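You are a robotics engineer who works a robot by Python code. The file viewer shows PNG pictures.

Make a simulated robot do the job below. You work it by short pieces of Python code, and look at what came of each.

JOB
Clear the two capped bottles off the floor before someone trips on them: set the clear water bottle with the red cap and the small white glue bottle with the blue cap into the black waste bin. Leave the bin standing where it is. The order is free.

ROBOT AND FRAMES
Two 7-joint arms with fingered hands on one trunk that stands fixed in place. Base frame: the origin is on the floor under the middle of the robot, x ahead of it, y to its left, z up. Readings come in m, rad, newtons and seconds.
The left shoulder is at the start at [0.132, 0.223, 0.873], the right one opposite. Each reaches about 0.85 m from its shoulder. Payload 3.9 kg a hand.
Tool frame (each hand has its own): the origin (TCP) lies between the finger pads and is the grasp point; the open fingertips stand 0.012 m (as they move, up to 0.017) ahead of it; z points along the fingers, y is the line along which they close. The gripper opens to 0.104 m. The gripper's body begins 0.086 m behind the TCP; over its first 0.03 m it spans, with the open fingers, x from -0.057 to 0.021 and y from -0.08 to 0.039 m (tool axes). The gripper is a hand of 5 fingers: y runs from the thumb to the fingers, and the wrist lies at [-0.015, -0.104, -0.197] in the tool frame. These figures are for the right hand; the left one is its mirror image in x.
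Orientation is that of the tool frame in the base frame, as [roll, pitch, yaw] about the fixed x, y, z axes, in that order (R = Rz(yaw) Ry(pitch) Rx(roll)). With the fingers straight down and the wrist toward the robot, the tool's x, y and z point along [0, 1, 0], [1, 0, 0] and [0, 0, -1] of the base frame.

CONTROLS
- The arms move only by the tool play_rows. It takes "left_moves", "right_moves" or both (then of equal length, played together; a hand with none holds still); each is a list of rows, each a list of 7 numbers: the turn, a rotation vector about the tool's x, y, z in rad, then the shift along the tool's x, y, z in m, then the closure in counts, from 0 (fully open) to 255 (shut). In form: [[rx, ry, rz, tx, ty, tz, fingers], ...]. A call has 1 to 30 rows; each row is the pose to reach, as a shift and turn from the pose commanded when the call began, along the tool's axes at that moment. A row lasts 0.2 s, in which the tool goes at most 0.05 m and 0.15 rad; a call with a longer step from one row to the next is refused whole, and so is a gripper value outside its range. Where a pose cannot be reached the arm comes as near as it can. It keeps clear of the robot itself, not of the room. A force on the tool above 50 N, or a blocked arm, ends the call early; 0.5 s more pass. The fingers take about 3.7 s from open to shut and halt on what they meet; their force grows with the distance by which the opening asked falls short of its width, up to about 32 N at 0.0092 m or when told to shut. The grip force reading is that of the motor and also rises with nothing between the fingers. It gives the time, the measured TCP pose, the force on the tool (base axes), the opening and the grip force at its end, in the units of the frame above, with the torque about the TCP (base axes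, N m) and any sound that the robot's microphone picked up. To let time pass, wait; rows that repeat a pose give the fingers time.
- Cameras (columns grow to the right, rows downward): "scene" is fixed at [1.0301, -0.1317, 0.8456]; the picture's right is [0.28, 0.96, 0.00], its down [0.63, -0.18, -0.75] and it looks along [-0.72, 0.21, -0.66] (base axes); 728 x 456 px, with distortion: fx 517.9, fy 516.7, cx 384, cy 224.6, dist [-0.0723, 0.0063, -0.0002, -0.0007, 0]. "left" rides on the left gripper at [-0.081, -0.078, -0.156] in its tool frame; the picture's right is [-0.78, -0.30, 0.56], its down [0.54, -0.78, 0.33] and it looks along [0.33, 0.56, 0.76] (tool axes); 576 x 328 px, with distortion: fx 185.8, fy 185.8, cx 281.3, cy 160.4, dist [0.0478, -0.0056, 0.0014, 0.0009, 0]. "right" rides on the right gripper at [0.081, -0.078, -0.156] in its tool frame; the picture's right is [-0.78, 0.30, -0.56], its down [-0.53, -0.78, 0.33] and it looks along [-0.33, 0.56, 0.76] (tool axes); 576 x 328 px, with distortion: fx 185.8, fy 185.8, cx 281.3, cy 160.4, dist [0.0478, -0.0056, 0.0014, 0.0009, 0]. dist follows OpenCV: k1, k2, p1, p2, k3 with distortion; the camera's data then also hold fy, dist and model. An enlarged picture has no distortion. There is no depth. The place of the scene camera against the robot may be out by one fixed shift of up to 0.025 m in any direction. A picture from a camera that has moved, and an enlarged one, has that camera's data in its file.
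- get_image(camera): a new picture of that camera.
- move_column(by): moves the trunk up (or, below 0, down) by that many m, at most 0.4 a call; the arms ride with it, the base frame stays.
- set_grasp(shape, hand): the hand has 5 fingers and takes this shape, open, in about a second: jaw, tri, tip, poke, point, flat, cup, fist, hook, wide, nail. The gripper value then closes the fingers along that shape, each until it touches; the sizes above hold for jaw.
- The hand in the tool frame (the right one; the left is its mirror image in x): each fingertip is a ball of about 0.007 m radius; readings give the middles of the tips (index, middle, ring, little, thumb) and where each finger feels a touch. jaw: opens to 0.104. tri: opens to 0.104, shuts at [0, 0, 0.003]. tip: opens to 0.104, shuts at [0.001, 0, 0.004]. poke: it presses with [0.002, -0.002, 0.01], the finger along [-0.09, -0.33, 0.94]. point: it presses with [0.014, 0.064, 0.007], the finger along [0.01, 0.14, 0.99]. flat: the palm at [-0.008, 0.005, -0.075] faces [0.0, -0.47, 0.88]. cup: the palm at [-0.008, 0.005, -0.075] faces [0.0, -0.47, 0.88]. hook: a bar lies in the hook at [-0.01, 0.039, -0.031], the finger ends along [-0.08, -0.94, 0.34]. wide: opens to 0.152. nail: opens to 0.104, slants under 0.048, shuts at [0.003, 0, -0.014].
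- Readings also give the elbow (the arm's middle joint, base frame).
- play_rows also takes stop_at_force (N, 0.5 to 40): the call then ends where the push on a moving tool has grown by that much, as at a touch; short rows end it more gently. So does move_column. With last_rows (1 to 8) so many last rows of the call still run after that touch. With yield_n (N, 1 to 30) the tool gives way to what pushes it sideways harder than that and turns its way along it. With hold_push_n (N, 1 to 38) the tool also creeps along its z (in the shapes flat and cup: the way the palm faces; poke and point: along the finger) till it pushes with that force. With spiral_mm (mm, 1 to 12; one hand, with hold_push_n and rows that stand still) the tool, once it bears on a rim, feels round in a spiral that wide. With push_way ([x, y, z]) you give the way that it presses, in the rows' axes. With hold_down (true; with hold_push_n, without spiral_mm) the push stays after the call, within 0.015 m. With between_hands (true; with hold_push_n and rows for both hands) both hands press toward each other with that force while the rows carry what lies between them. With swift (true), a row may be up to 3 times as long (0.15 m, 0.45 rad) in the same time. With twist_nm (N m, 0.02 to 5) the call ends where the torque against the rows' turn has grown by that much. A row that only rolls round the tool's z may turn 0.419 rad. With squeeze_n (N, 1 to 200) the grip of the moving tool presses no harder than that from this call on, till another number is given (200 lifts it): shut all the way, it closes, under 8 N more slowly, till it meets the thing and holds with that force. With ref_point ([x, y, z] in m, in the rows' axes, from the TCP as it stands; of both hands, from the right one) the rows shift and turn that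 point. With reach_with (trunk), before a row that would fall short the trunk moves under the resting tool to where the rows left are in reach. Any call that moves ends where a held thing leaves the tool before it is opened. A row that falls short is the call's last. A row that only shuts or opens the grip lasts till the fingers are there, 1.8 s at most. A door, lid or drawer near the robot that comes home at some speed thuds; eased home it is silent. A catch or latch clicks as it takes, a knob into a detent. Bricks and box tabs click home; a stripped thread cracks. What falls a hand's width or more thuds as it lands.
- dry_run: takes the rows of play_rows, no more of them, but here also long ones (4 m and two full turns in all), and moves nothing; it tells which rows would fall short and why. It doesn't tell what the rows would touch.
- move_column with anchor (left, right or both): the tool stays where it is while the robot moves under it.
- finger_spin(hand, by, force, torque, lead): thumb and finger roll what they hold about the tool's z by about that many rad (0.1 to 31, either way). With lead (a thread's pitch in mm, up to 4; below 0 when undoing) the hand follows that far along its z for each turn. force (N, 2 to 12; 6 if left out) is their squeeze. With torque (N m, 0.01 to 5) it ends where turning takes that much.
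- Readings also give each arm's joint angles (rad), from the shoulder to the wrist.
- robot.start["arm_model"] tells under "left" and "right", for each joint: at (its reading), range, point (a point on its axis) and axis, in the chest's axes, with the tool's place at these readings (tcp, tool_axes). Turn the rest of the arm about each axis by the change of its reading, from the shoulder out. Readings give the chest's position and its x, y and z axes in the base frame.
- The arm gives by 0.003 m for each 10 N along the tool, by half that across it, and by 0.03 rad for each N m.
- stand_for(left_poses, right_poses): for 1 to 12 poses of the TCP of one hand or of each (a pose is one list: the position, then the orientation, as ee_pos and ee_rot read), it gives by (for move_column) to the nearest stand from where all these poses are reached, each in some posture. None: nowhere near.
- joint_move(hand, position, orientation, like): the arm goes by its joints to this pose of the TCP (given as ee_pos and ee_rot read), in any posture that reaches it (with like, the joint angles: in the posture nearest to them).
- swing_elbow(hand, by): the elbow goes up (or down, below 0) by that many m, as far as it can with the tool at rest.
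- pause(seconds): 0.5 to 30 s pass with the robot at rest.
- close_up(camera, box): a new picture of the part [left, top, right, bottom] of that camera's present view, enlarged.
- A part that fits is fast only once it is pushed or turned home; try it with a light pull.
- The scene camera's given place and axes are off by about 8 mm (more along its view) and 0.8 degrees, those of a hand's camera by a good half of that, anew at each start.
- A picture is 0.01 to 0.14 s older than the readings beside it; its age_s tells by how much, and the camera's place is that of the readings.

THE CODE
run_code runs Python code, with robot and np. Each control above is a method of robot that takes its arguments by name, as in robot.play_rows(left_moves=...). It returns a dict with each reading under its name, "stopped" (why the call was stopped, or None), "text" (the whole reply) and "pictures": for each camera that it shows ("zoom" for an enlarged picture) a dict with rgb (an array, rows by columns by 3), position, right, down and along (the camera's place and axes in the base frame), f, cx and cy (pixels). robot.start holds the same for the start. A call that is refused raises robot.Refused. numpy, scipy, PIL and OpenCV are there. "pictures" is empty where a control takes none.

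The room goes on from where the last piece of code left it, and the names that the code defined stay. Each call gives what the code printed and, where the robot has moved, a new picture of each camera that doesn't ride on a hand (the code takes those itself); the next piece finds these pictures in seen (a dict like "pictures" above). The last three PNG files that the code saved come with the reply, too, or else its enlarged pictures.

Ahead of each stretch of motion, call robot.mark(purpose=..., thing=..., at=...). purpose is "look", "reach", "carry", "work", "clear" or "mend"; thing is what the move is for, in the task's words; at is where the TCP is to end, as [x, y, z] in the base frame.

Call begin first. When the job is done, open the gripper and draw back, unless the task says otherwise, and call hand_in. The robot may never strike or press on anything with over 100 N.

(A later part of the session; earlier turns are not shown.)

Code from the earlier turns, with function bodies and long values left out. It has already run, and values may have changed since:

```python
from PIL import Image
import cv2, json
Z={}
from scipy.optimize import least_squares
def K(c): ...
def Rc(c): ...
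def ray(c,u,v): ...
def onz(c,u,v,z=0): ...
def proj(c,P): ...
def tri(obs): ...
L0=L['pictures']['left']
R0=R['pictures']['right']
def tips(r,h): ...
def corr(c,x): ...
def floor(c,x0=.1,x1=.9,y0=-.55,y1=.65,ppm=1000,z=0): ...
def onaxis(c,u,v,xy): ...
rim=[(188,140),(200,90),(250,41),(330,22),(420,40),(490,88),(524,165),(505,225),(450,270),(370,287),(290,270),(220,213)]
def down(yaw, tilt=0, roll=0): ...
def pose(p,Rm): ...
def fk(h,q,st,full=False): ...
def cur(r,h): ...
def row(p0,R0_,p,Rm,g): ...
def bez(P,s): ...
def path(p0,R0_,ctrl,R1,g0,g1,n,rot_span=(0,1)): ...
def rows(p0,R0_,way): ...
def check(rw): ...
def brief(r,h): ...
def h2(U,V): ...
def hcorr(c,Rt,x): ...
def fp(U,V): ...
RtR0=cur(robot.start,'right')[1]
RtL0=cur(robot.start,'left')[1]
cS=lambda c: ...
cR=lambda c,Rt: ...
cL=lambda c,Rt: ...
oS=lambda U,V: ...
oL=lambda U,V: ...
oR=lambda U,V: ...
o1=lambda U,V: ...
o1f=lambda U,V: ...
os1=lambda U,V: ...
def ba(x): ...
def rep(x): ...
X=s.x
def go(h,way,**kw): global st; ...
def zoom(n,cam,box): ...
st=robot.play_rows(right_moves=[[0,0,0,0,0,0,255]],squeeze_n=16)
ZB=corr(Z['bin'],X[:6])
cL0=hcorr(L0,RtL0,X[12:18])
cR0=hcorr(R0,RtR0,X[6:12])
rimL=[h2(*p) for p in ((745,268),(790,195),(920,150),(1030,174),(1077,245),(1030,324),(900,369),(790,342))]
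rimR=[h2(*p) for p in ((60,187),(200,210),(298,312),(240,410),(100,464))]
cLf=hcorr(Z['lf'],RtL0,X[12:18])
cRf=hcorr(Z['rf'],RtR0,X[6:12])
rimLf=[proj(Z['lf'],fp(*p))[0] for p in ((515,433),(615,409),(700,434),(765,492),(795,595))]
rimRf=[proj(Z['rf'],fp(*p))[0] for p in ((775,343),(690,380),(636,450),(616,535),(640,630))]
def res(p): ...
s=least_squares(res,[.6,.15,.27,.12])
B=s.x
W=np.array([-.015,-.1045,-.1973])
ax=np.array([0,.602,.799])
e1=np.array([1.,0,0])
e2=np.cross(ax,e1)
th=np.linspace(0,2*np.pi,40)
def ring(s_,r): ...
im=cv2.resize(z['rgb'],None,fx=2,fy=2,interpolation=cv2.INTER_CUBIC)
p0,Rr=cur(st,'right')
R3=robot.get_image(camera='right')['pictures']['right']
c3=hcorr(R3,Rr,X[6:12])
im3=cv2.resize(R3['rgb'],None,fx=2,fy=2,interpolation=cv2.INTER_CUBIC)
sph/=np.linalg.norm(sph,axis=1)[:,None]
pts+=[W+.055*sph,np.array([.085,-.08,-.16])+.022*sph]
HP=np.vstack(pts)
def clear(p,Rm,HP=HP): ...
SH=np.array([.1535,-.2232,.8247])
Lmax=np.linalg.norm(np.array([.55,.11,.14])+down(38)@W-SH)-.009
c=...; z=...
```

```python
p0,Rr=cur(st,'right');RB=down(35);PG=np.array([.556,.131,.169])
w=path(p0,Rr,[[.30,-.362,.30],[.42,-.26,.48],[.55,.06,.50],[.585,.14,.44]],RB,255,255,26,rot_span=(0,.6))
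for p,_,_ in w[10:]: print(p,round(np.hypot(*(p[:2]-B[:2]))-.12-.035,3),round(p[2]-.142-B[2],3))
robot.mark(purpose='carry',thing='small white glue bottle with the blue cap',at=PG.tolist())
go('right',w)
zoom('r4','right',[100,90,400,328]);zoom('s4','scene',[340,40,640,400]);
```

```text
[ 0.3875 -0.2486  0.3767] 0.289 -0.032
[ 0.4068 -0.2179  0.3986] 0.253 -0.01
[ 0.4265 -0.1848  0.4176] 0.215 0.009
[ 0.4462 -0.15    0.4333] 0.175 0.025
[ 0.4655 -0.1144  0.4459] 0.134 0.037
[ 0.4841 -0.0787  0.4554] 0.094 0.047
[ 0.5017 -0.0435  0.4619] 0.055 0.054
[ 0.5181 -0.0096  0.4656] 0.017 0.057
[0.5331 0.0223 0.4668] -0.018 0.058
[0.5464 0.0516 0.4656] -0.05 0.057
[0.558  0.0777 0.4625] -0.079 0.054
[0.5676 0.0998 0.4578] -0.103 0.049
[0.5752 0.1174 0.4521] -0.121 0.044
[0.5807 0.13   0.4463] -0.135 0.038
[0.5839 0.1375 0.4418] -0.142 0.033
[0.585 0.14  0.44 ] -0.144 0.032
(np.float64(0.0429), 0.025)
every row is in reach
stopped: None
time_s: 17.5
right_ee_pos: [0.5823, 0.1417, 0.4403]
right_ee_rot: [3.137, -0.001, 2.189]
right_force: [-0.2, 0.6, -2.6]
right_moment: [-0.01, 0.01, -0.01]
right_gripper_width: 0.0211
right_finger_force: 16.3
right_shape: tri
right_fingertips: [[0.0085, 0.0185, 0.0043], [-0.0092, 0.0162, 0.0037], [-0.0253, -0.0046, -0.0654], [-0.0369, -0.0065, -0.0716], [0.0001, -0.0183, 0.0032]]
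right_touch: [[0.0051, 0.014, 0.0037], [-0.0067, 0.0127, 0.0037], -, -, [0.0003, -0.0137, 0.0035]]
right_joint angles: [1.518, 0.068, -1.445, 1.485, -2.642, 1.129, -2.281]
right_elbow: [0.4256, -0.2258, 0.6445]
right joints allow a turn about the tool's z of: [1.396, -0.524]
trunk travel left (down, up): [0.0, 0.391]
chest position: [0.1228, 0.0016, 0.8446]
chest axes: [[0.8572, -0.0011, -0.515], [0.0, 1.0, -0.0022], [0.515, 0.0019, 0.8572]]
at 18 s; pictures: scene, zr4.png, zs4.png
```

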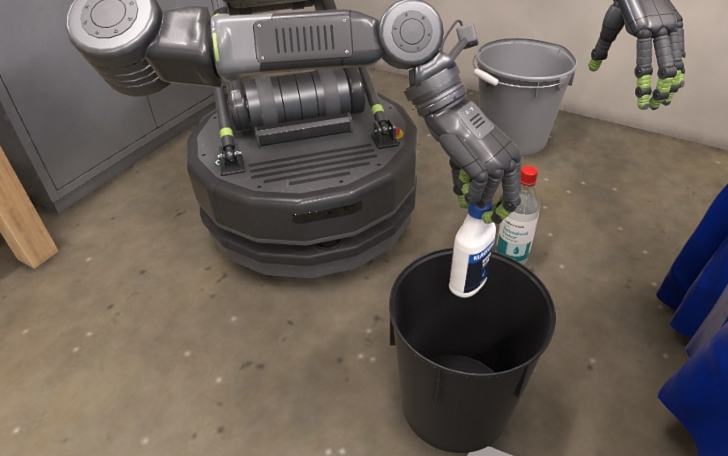

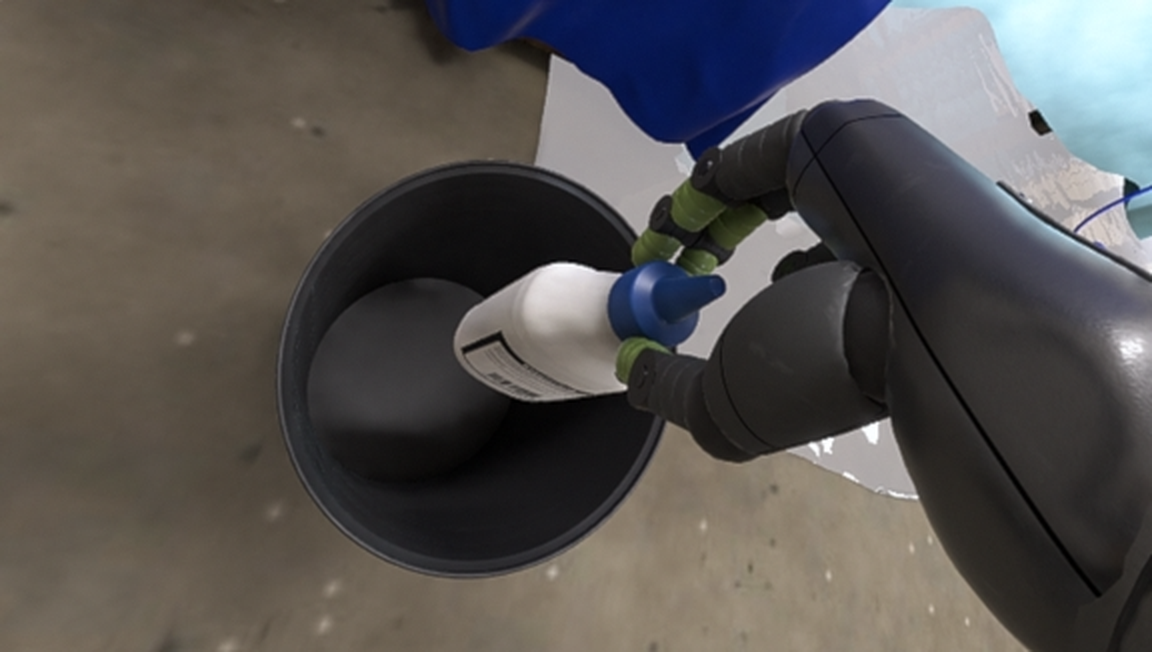

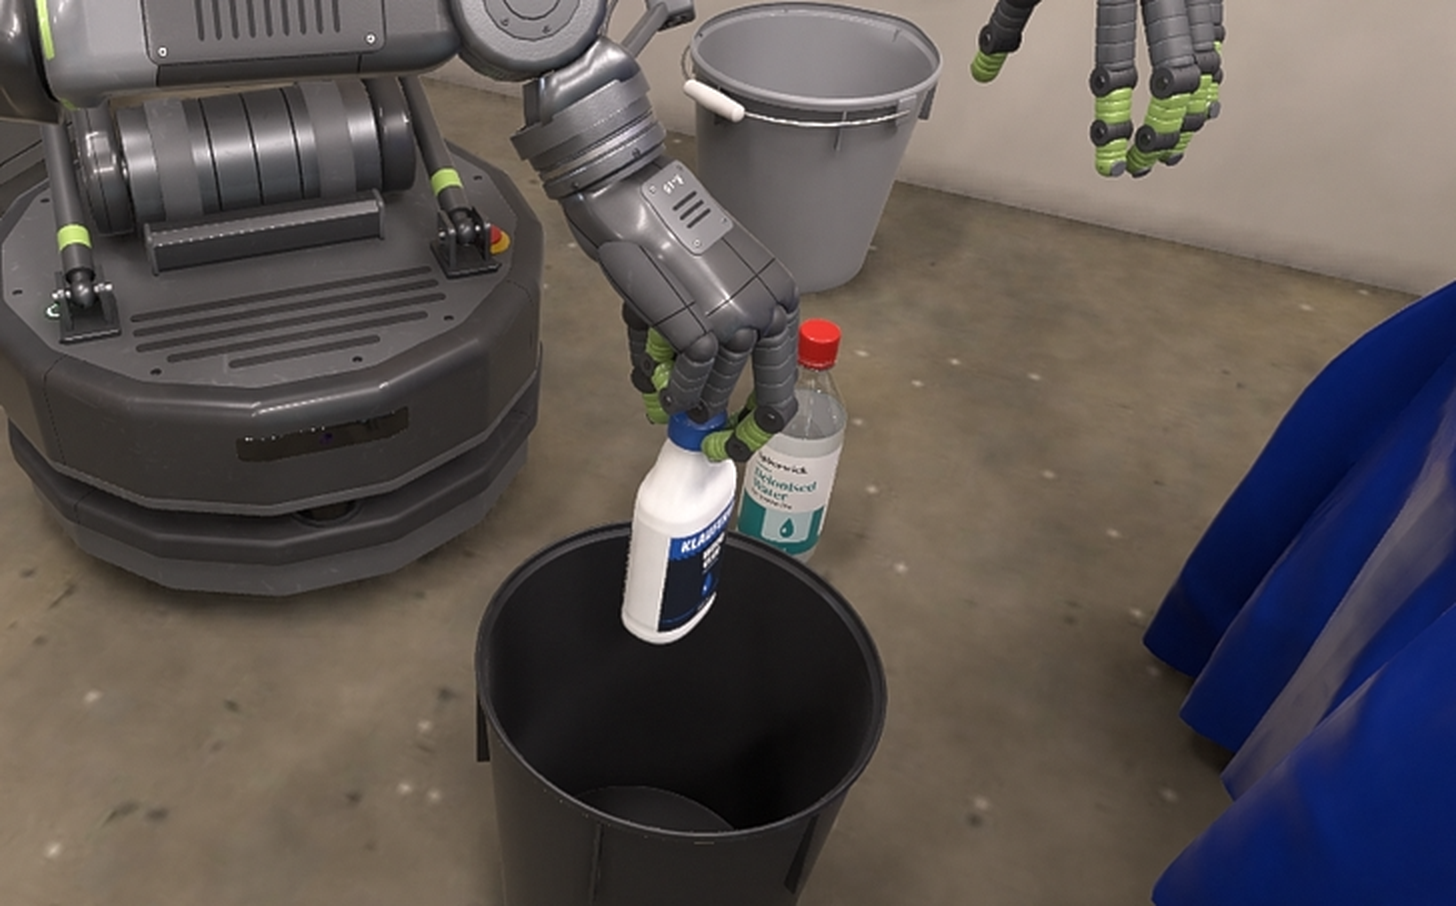

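```python
p0,Rr=cur(st,'right');c4=hcorr(Z['r4'],Rr,X[6:12]);st4=st
rim4=[h2(*p) for p in ((276,372),(305,270),(380,192),(480,159),(570,178),(630,228),(664,428),(600,525),(465,578),(350,537),(295,460))]
def res(p): return [np.hypot(*(onz(c,u,v,p[2])[:2]-p[:2]))-p[3] for c,rr in ((ZB,rim),(c4,rim4)) for u,v in rr]
s=least_squares(res,B);print(s.x,np.round(s.fun*1000,1))
inn=[h2(*p) for p in ((293,375),(465,558),(355,518),(590,510),(480,176))]
print([round(np.hypot(*(onz(c4,u,v,s.x[2]-.005)[:2]-s.x[:2])),4) for u,v in inn])
def overlay(n,c,p,Rm):
    im=cv2.resize(c['rgb'],None,fx=2,fy=2,interpolation=cv2.INTER_CUBIC)
    for q in proj(c,HP[:-160:2]@Rm.T+p)*2: cv2.circle(im,(int(q[0]),int(q[1])),0,(255,0,0),-1)
    cv2.polylines(im,[(proj(c,np.c_[B[0]+.112*np.cos(th),B[1]+.112*np.sin(th),0*th+B[2]])*2).astype(np.int32)],False,(0,255,0),1)
    Image.fromarray(im).save(n+'.png')
overlay('o4',corr(Z['s4'],X[:6]),p0,Rr)
for z in (.175,.172,.169,.166,.163):
    w=path(p0,Rr,[[.582,.142,.30],[.575,.140,.22],[PG[0],PG[1],z]],RB,255,255,14)
    print(z,robot.dry_run(right_moves=rows(p0,Rr,w))['text'])
print([round(clear(p,Rm)[0],3) for p,Rm,_ in w])
```

```text
[0.5971 0.1445 0.2676 0.1199] [-0.4  0.   2.   1.8 -0.1 -0.6 -0.9 -1.5 -0.   2.3  2.5 -2.   0.   0.3 -0.1  0.8  0.7 -1.1 -0.6 -0.6 -0.4 -0.8 -1.4]
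[np.float64(0.113), np.float64(0.1118), np.float64(0.1128), np.float64(0.1105), np.float64(0.1106)]
0.175 every row is in reach
right fingertips at the last pose, as now bent (base frame): [[0.565, 0.147, 0.171], [0.573, 0.132, 0.171], [0.566, 0.108, 0.241], [0.571, 0.097, 0.246], [0.539, 0.119, 0.172]]
0.172 every row is in reach
right fingertips at the last pose, as now bent (base frame): [[0.565, 0.147, 0.168], [0.573, 0.132, 0.168], [0.566, 0.108, 0.238], [0.571, 0.097, 0.243], [0.539, 0.119, 0.169]]
0.169 every row is in reach
right fingertips at the last pose, as now bent (base frame): [[0.565, 0.147, 0.165], [0.573, 0.132, 0.165], [0.566, 0.108, 0.235], [0.571, 0.097, 0.24], [0.539, 0.119, 0.166]]
0.166 every row is in reach
right fingertips at the last pose, as now bent (base frame): [[0.565, 0.147, 0.162], [0.573, 0.132, 0.162], [0.566, 0.108, 0.232], [0.571, 0.097, 0.237], [0.539, 0.119, 0.163]]
0.163 every row is in reach
right fingertips at the last pose, as now bent (base frame): [[0.565, 0.147, 0.159], [0.573, 0.132, 0.159], [0.566, 0.108, 0.229], [0.571, 0.097, 0.234], [0.539, 0.119, 0.16]]
[np.float64(0.17), np.float64(0.159), np.float64(0.143), np.float64(0.123), np.float64(0.1), np.float64(0.077), np.float64(0.058), np.float64(0.046), np.float64(0.036), np.float64(0.029), np.float64(0.023), np.float64(0.017), np.float64(0.011), np.float64(0.008)]
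at 18 s; pictures: scene, o4.png
```

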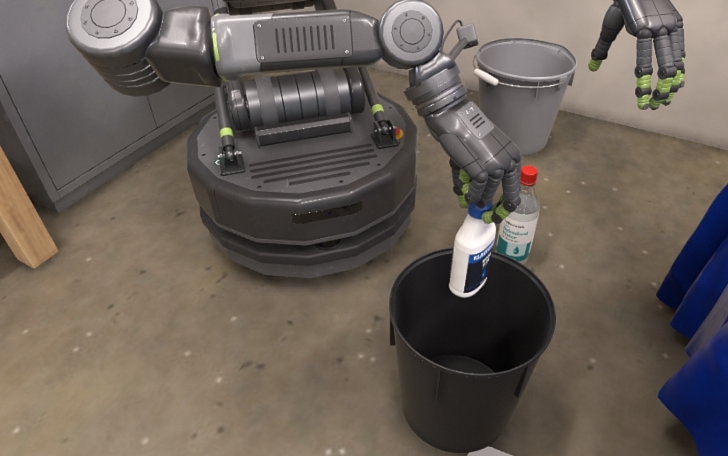

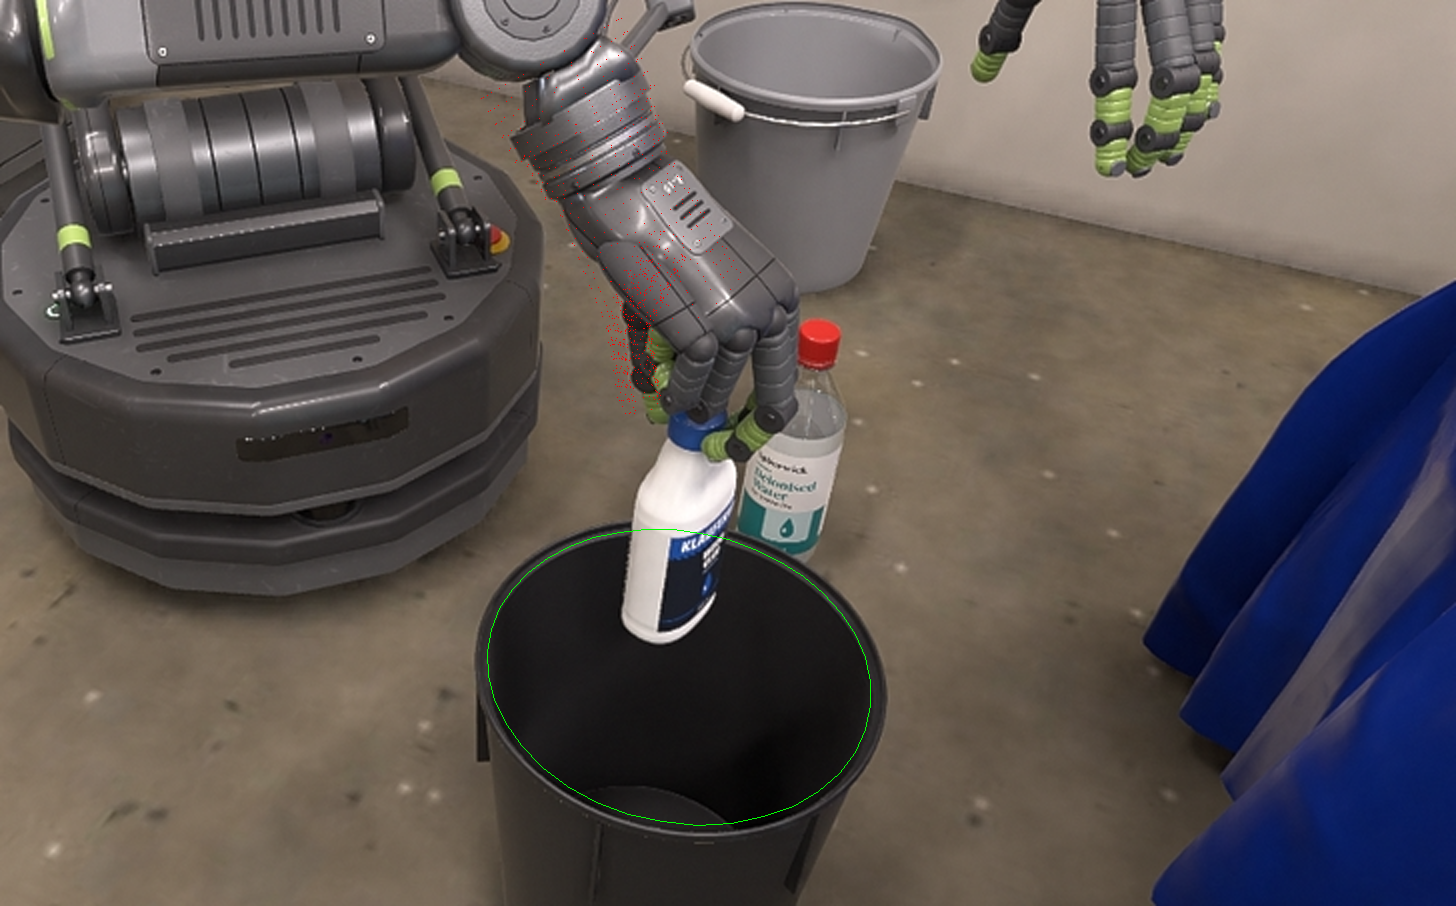

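```python
B=np.array([.5968,.1445,.2675,.12])
w=path(p0,Rr,[[.582,.142,.30],[.578,.141,.23],[.566,.137,.185]],RB,255,255,14)
print([round(np.linalg.norm(p+Rm@W-SH),3) for p,Rm,_ in w])
go('right',w)
p0,Rr=cur(st,'right');print(clear(p0,Rr))
zoom('r5','right',[100,90,576,328]);zoom('s5','scene',[370,200,570,400]);zoom('l5','left',[400,60,576,260]);
```

```text
[np.float64(0.495), np.float64(0.499), np.float64(0.506), np.float64(0.515), np.float64(0.526), np.float64(0.54), np.float64(0.554), np.float64(0.569), np.float64(0.584), np.float64(0.598), np.float64(0.609), np.float64(0.618), np.float64(0.624), np.float64(0.625)]
(np.float64(0.0273), 0.001)
every row is in reach
stopped: None
time_s: 20.8
right_ee_pos: [0.5664, 0.1374, 0.1848]
right_ee_rot: [-3.14, 0.0, 2.182]
right_force: [-0.2, -0.5, -2.7]
right_moment: [0.0, 0.02, 0.01]
right_gripper_width: 0.0211
right_finger_force: 16.5
right_shape: tri
right_fingertips: [[0.0085, 0.0185, 0.0043], [-0.0092, 0.0162, 0.0037], [-0.0253, -0.0046, -0.0654], [-0.0369, -0.0065, -0.0716], [0.0001, -0.0183, 0.0032]]
right_touch: [[0.0067, 0.0143, 0.0044], [-0.0066, 0.0133, 0.0044], -, -, [0.0006, -0.0141, 0.0031]]
right_joint angles: [1.199, -0.258, -1.621, 0.459, -2.878, 0.37, -2.238]
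right_elbow: [0.3424, -0.1205, 0.5782]
right joints allow a turn about the tool's z of: [0.0, 0.0]
trunk travel left (down, up): [0.0, 0.391]
chest position: [0.1225, 0.0019, 0.8447]
chest axes: [[0.8574, -0.0013, -0.5146], [0.0, 1.0, -0.0025], [0.5146, 0.0021, 0.8574]]
(np.float64(0.02304315779545417), array([ 0.0056, -0.0555, -0.0413]))
at 21 s; pictures: scene, zr5.png, zs5.png, zl5.png
```

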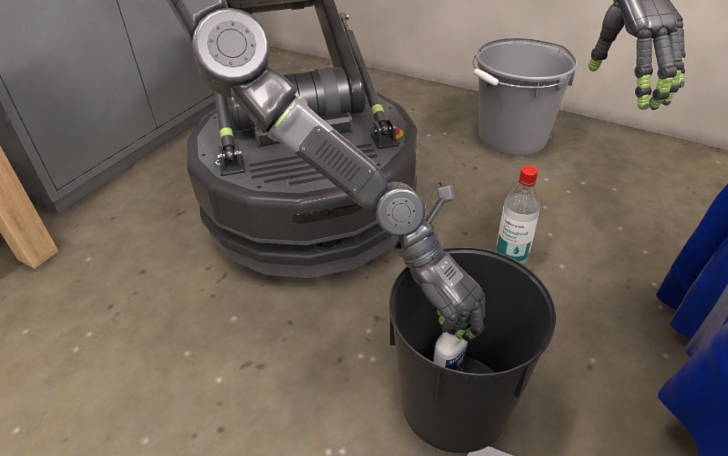

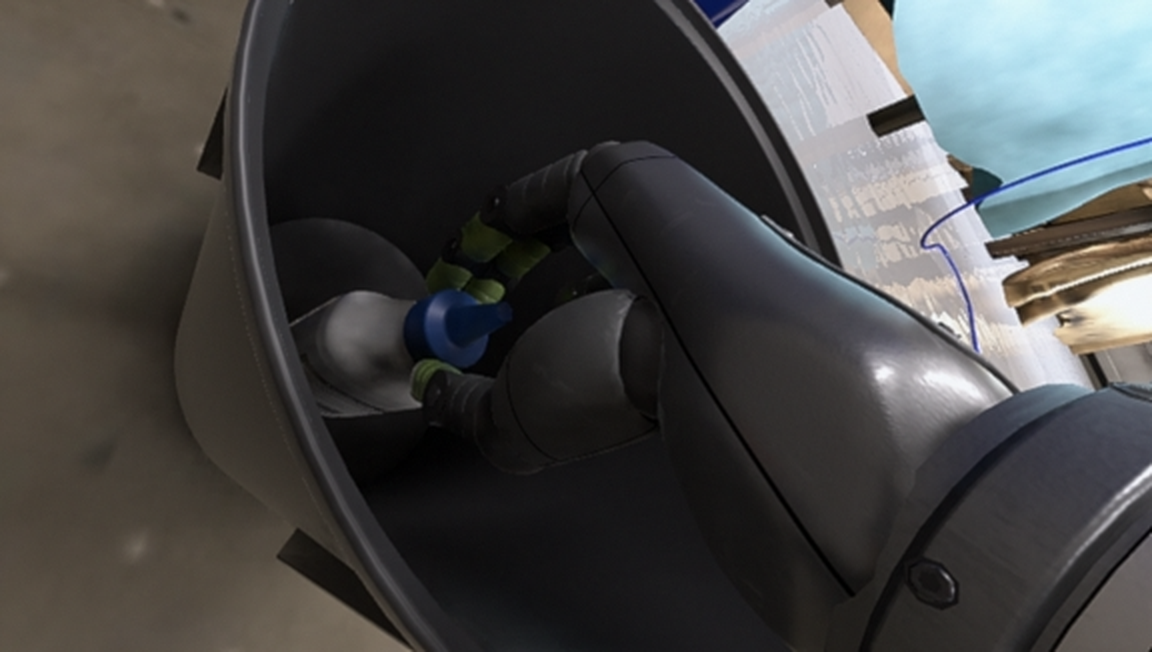

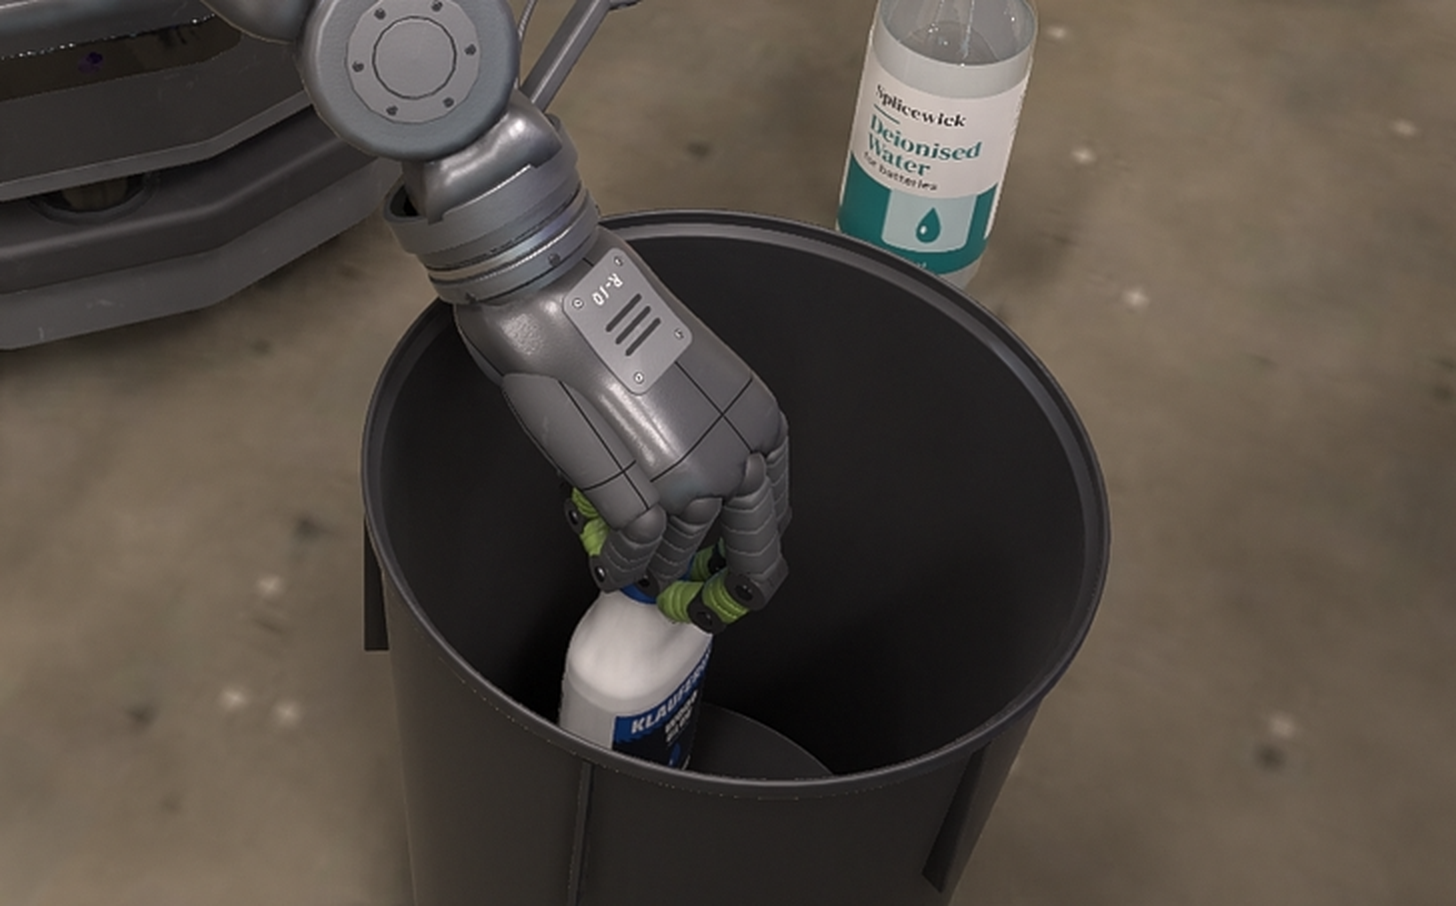

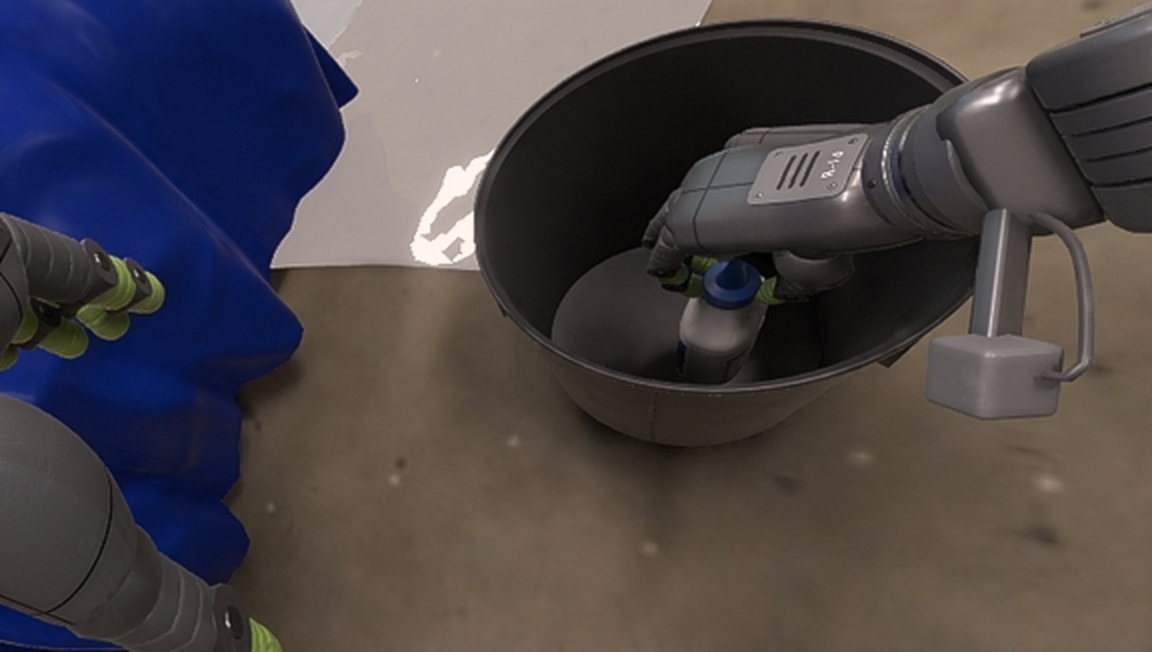

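```python
P,RR,pp=fk('right',st['right_joint angles'],st,True);print(P,np.linalg.norm(pp[5]-pp[1]),np.linalg.norm(p0+Rr@W-SH))
HP2=HP.copy();m=HP2[:,2]>-.07;m&=HP2[:,1]<-.025;HP2[m,1]+=.005
for Lm in (.629,.632):
  for tl in (-2,0):
    Rm=down(35,tl);best=None
    for x in np.arange(.54,.58,.001):
      for y in np.arange(.11,.15,.001):
        w_=np.array([x,y,0])+Rm@W;hd=np.linalg.norm(w_[:2]-SH[:2]);z=SH[2]-np.sqrt(Lm**2-hd**2)-w_[2]
        if best and z>best[2]: continue
        c,pt=clear(np.array([x,y,z]),Rm,HP2)
        if c>.006: best=(x,y,z,c,pt)
    print(Lm,tl,np.array(best[:4]),best[4])
```

```text
[0.5659 0.1356 0.1879] 0.622561256701964 0.6261118628155824
0.629 -2 [0.551  0.126  0.1653 0.0061] [-0.0164 -0.0635 -0.1047]
0.629 0 [0.556  0.127  0.1665 0.006 ] [-0.0164 -0.0635 -0.1047]
0.632 -2 [0.555  0.124  0.1628 0.006 ] [-0.0219 -0.0631 -0.1049]
0.632 0 [0.556  0.129  0.1636 0.0061] [-0.0219 -0.0631 -0.1049]
at 21 s; pictures: none, as the robot has not moved
```

```python
PG=np.array([.5555,.128,.1635]);RB2=down(35,-.5)
robot.mark(purpose='carry',thing='small white glue bottle with the blue cap',at=PG.tolist())
go('right',path(p0,Rr,[PG],RB2,255,255,6),stop_at_force=2.5)
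p0,Rr=cur(st,'right');print(clear(p0,Rr,HP2))
zoom('r6','right',[100,90,576,328]);zoom('s6','scene',[370,200,570,400]);zoom('l6','left',[400,60,576,260]);
```

```text
(np.float64(0.0062), 0.002)
every row is in reach
stopped: None
time_s: 22.5
right_ee_pos: [0.5536, 0.1287, 0.1642]
right_ee_rot: [-3.129, 0.005, 2.182]
right_force: [-0.6, 0.3, -2.7]
right_moment: [-0.01, 0.04, 0.01]
right_gripper_width: 0.0211
right_finger_force: 16.2
right_shape: tri
right_fingertips: [[0.0085, 0.0185, 0.0043], [-0.0092, 0.0162, 0.0037], [-0.0253, -0.0046, -0.0654], [-0.0369, -0.0065, -0.0716], [0.0001, -0.0183, 0.0032]]
right_touch: [[0.006, 0.0136, 0.004], [-0.0065, 0.0123, 0.0038], -, -, [0.0, -0.0138, 0.0035]]
right_joint angles: [1.168, -0.318, -1.684, 0.304, -2.868, 0.278, -2.206]
right_elbow: [0.3312, -0.1029, 0.5776]
right joints allow a turn about the tool's z of: [0.0, 0.0]
trunk travel left (down, up): [0.0, 0.391]
chest position: [0.1225, 0.0019, 0.8446]
chest axes: [[0.8574, -0.0013, -0.5146], [0.0, 1.0, -0.0025], [0.5146, 0.0021, 0.8574]]
(np.float64(0.00576599794157584), array([-0.0164, -0.0635, -0.1047]))
at 23 s; pictures: scene, zr6.png, zs6.png, zl6.png
```

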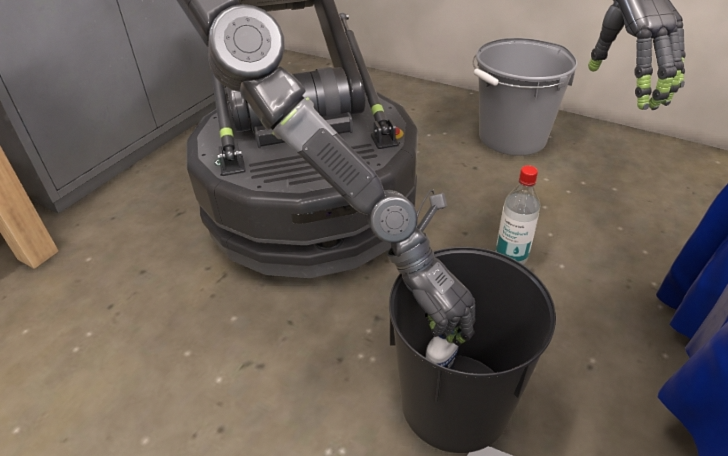

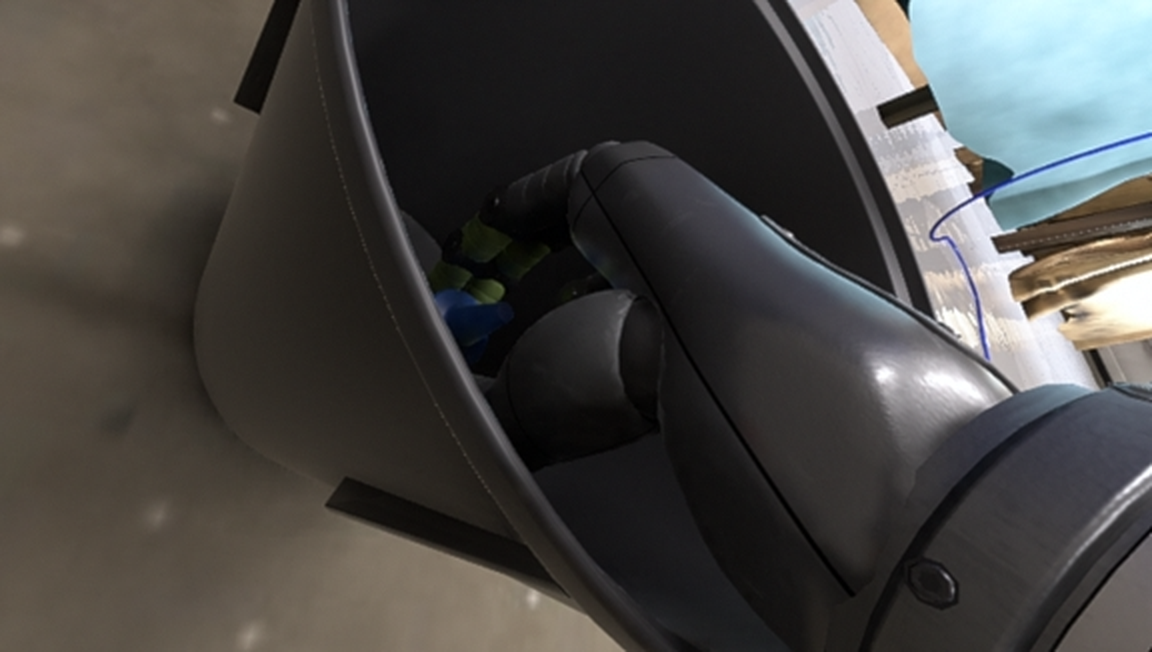

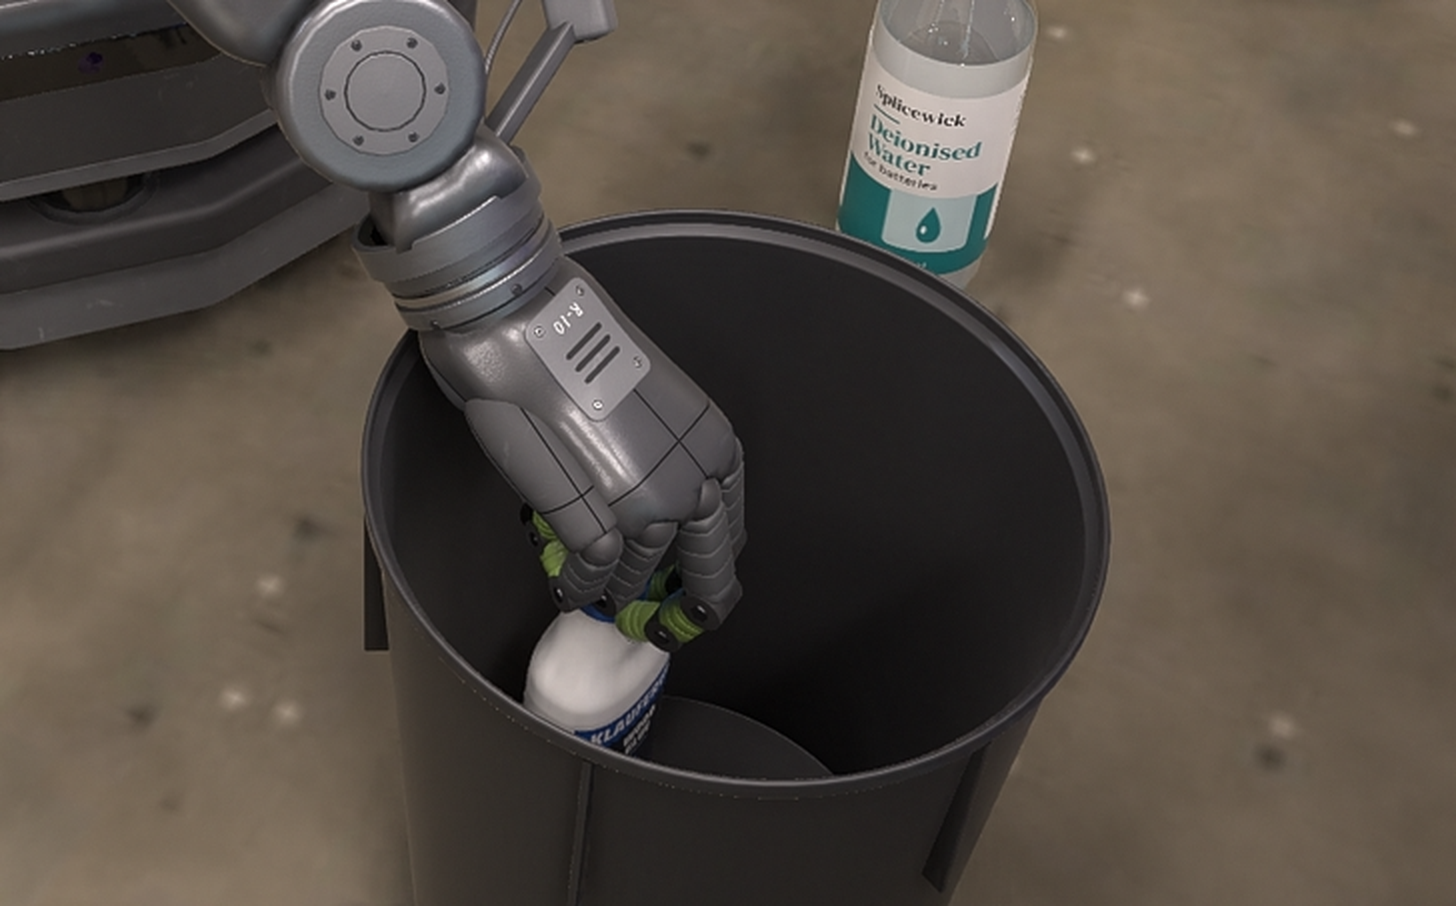

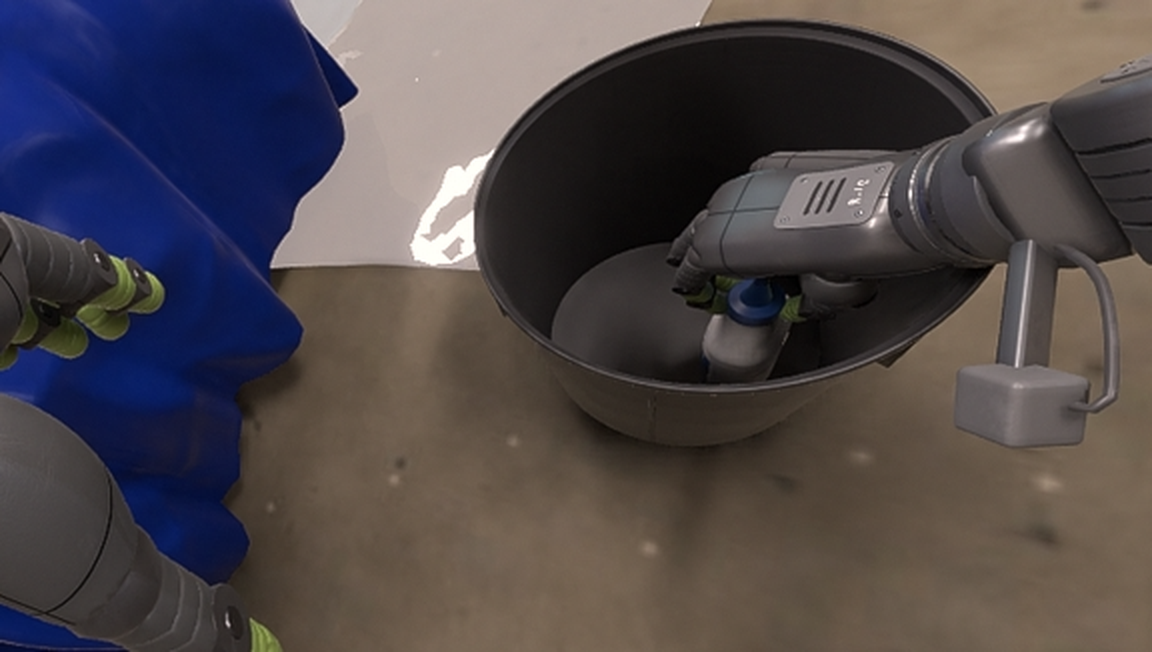

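```python
robot.mark(purpose='clear',thing='small white glue bottle with the blue cap',at=[.55,-.17,.48])
st=robot.play_rows(right_moves=[[0,0,0,0,0,0,162]]);brief(st,'right')
zoom('s7','scene',[370,200,570,400]);zoom('l7','left',[400,60,576,260]);
```

```text
stopped: None
time_s: 24.1
right_ee_pos: [0.5546, 0.1276, 0.162]
right_ee_rot: [-3.129, 0.005, 2.182]
right_force: [-0.4, -0.4, -1.3]
right_mean force: [0.33, -0.2, -0.8]
right_moment: [0.0, -0.02, -0.01]
right_gripper_width: 0.0391
right_finger_force: 0.0
right_shape: tri
right_fingertips: [[0.007, 0.0253, 0.0038], [-0.0085, 0.0262, 0.0038], [-0.0251, -0.0062, -0.057], [-0.0371, -0.0084, -0.0629], [-0.0007, -0.0276, 0.0028]]
right_joint angles: [1.168, -0.328, -1.686, 0.278, -2.848, 0.264, -2.224]
right_elbow: [0.3307, -0.0968, 0.5788]
right joints allow a turn about the tool's z of: [0.0, 0.0]
trunk travel left (down, up): [0.0, 0.391]
chest position: [0.1212, 0.0017, 0.845]
chest axes: [[0.8576, -0.0013, -0.5144], [0.0, 1.0, -0.0025], [0.5144, 0.0021, 0.8576]]
at 24 s; pictures: scene, zs7.png, zl7.png
```

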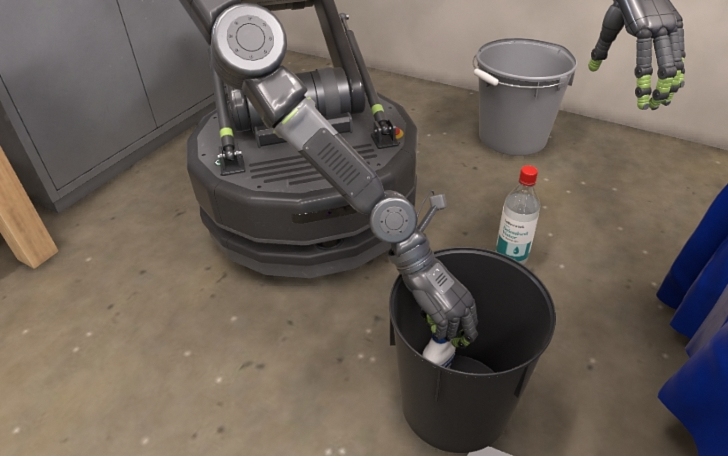

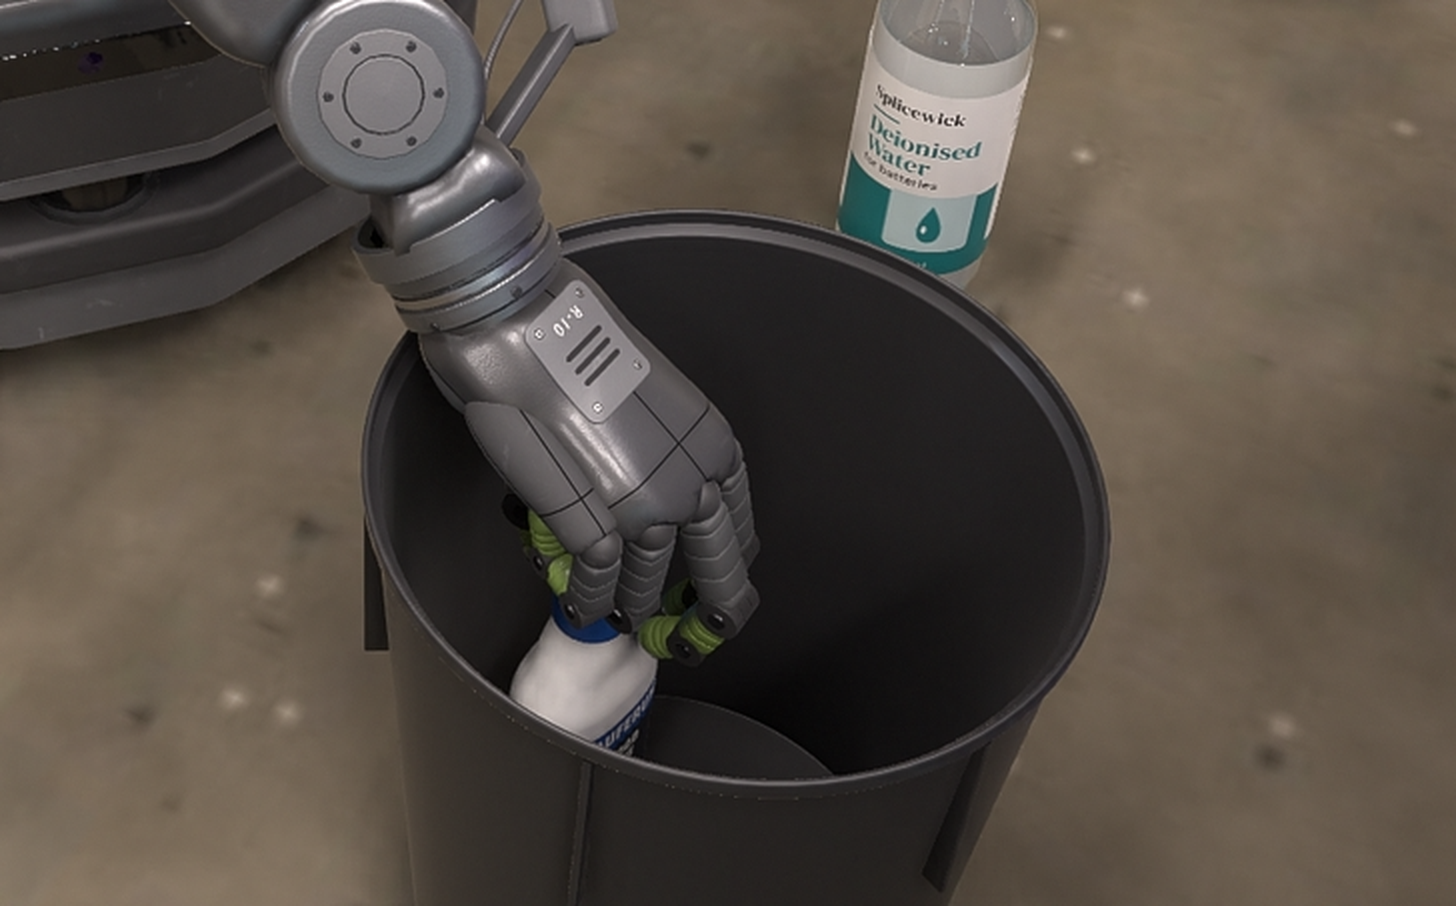

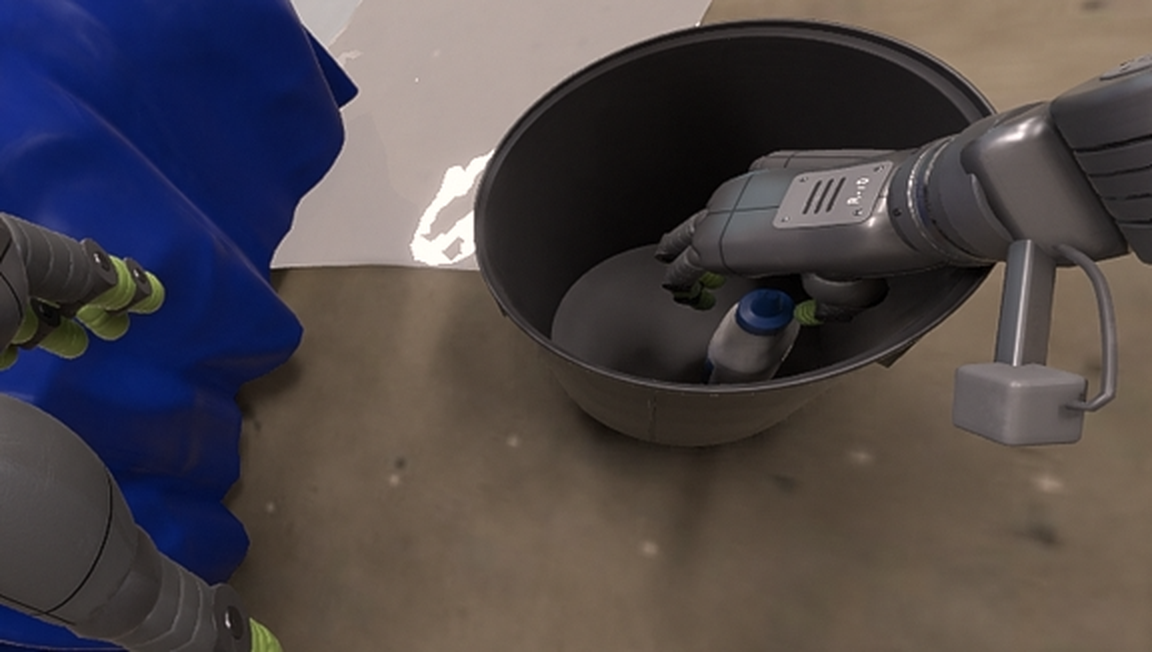

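```python
zoom('l8','left',[400,60,576,260])
p0,Rr=cur(st,'right')
E=np.array([.53,-.16,.46])
w=path(p0,Rr,[[.560,.131,.26],[.575,.14,.36],[.575,.13,.46],E],down(20),162,162,20,rot_span=(.5,1))
print([(round(p[2],3),round(float(clear(p,Rm,HP2)[0]),3)) for p,Rm,_ in w])
robot.mark(purpose='clear',thing='small white glue bottle with the blue cap',at=E.tolist())
go('right',w)
zoom('s9','scene',[370,200,570,400]);zoom('l9','left',[400,60,576,260]);
```

```text
[(np.float64(0.166), 0.007), (np.float64(0.176), 0.014), (np.float64(0.193), 0.016), (np.float64(0.215), 0.02), (np.float64(0.241), 0.025), (np.float64(0.272), 0.034), (np.float64(0.305), 0.048), (np.float64(0.34), 0.073), (np.float64(0.374), 0.1), (np.float64(0.403), 0.125), (np.float64(0.424), 0.145), (np.float64(0.438), 0.164), (np.float64(0.447), 0.182), (np.float64(0.453), 0.201), (np.float64(0.457), 0.218), (np.float64(0.459), 0.235), (np.float64(0.46), 0.25), (np.float64(0.46), 0.261), (np.float64(0.46), 0.269), (np.float64(0.46), 0.271)]
(np.float64(0.038), 0.039)
every row is in reach
stopped: None
time_s: 28.5
right_ee_pos: [0.5268, -0.1621, 0.4601]
right_ee_rot: [3.138, -0.006, 1.923]
right_force: [-0.7, -0.1, 0.6]
right_moment: [0.04, 0.01, 0.01]
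right_gripper_width: 0.0383
right_finger_force: 0.1
right_shape: tri
right_fingertips: [[0.007, 0.0253, 0.0038], [-0.0085, 0.0262, 0.0038], [-0.0251, -0.0066, -0.0554], [-0.0358, -0.0085, -0.0609], [0.0, -0.0271, 0.0031]]
right_joint angles: [1.593, 0.995, -1.597, 2.19, -2.665, 1.012, -2.011]
right_elbow: [0.3227, -0.4874, 0.7275]
right joints allow a turn about the tool's z of: [5.585, -0.698]
trunk travel left (down, up): [0.0, 0.391]
chest position: [0.1202, 0.0002, 0.8434]
chest axes: [[0.8576, -0.0002, -0.5143], [0.0, 1.0, -0.0005], [0.5143, 0.0004, 0.8576]]
at 29 s; pictures: scene, zl8.png, zs9.png, zl9.png
```

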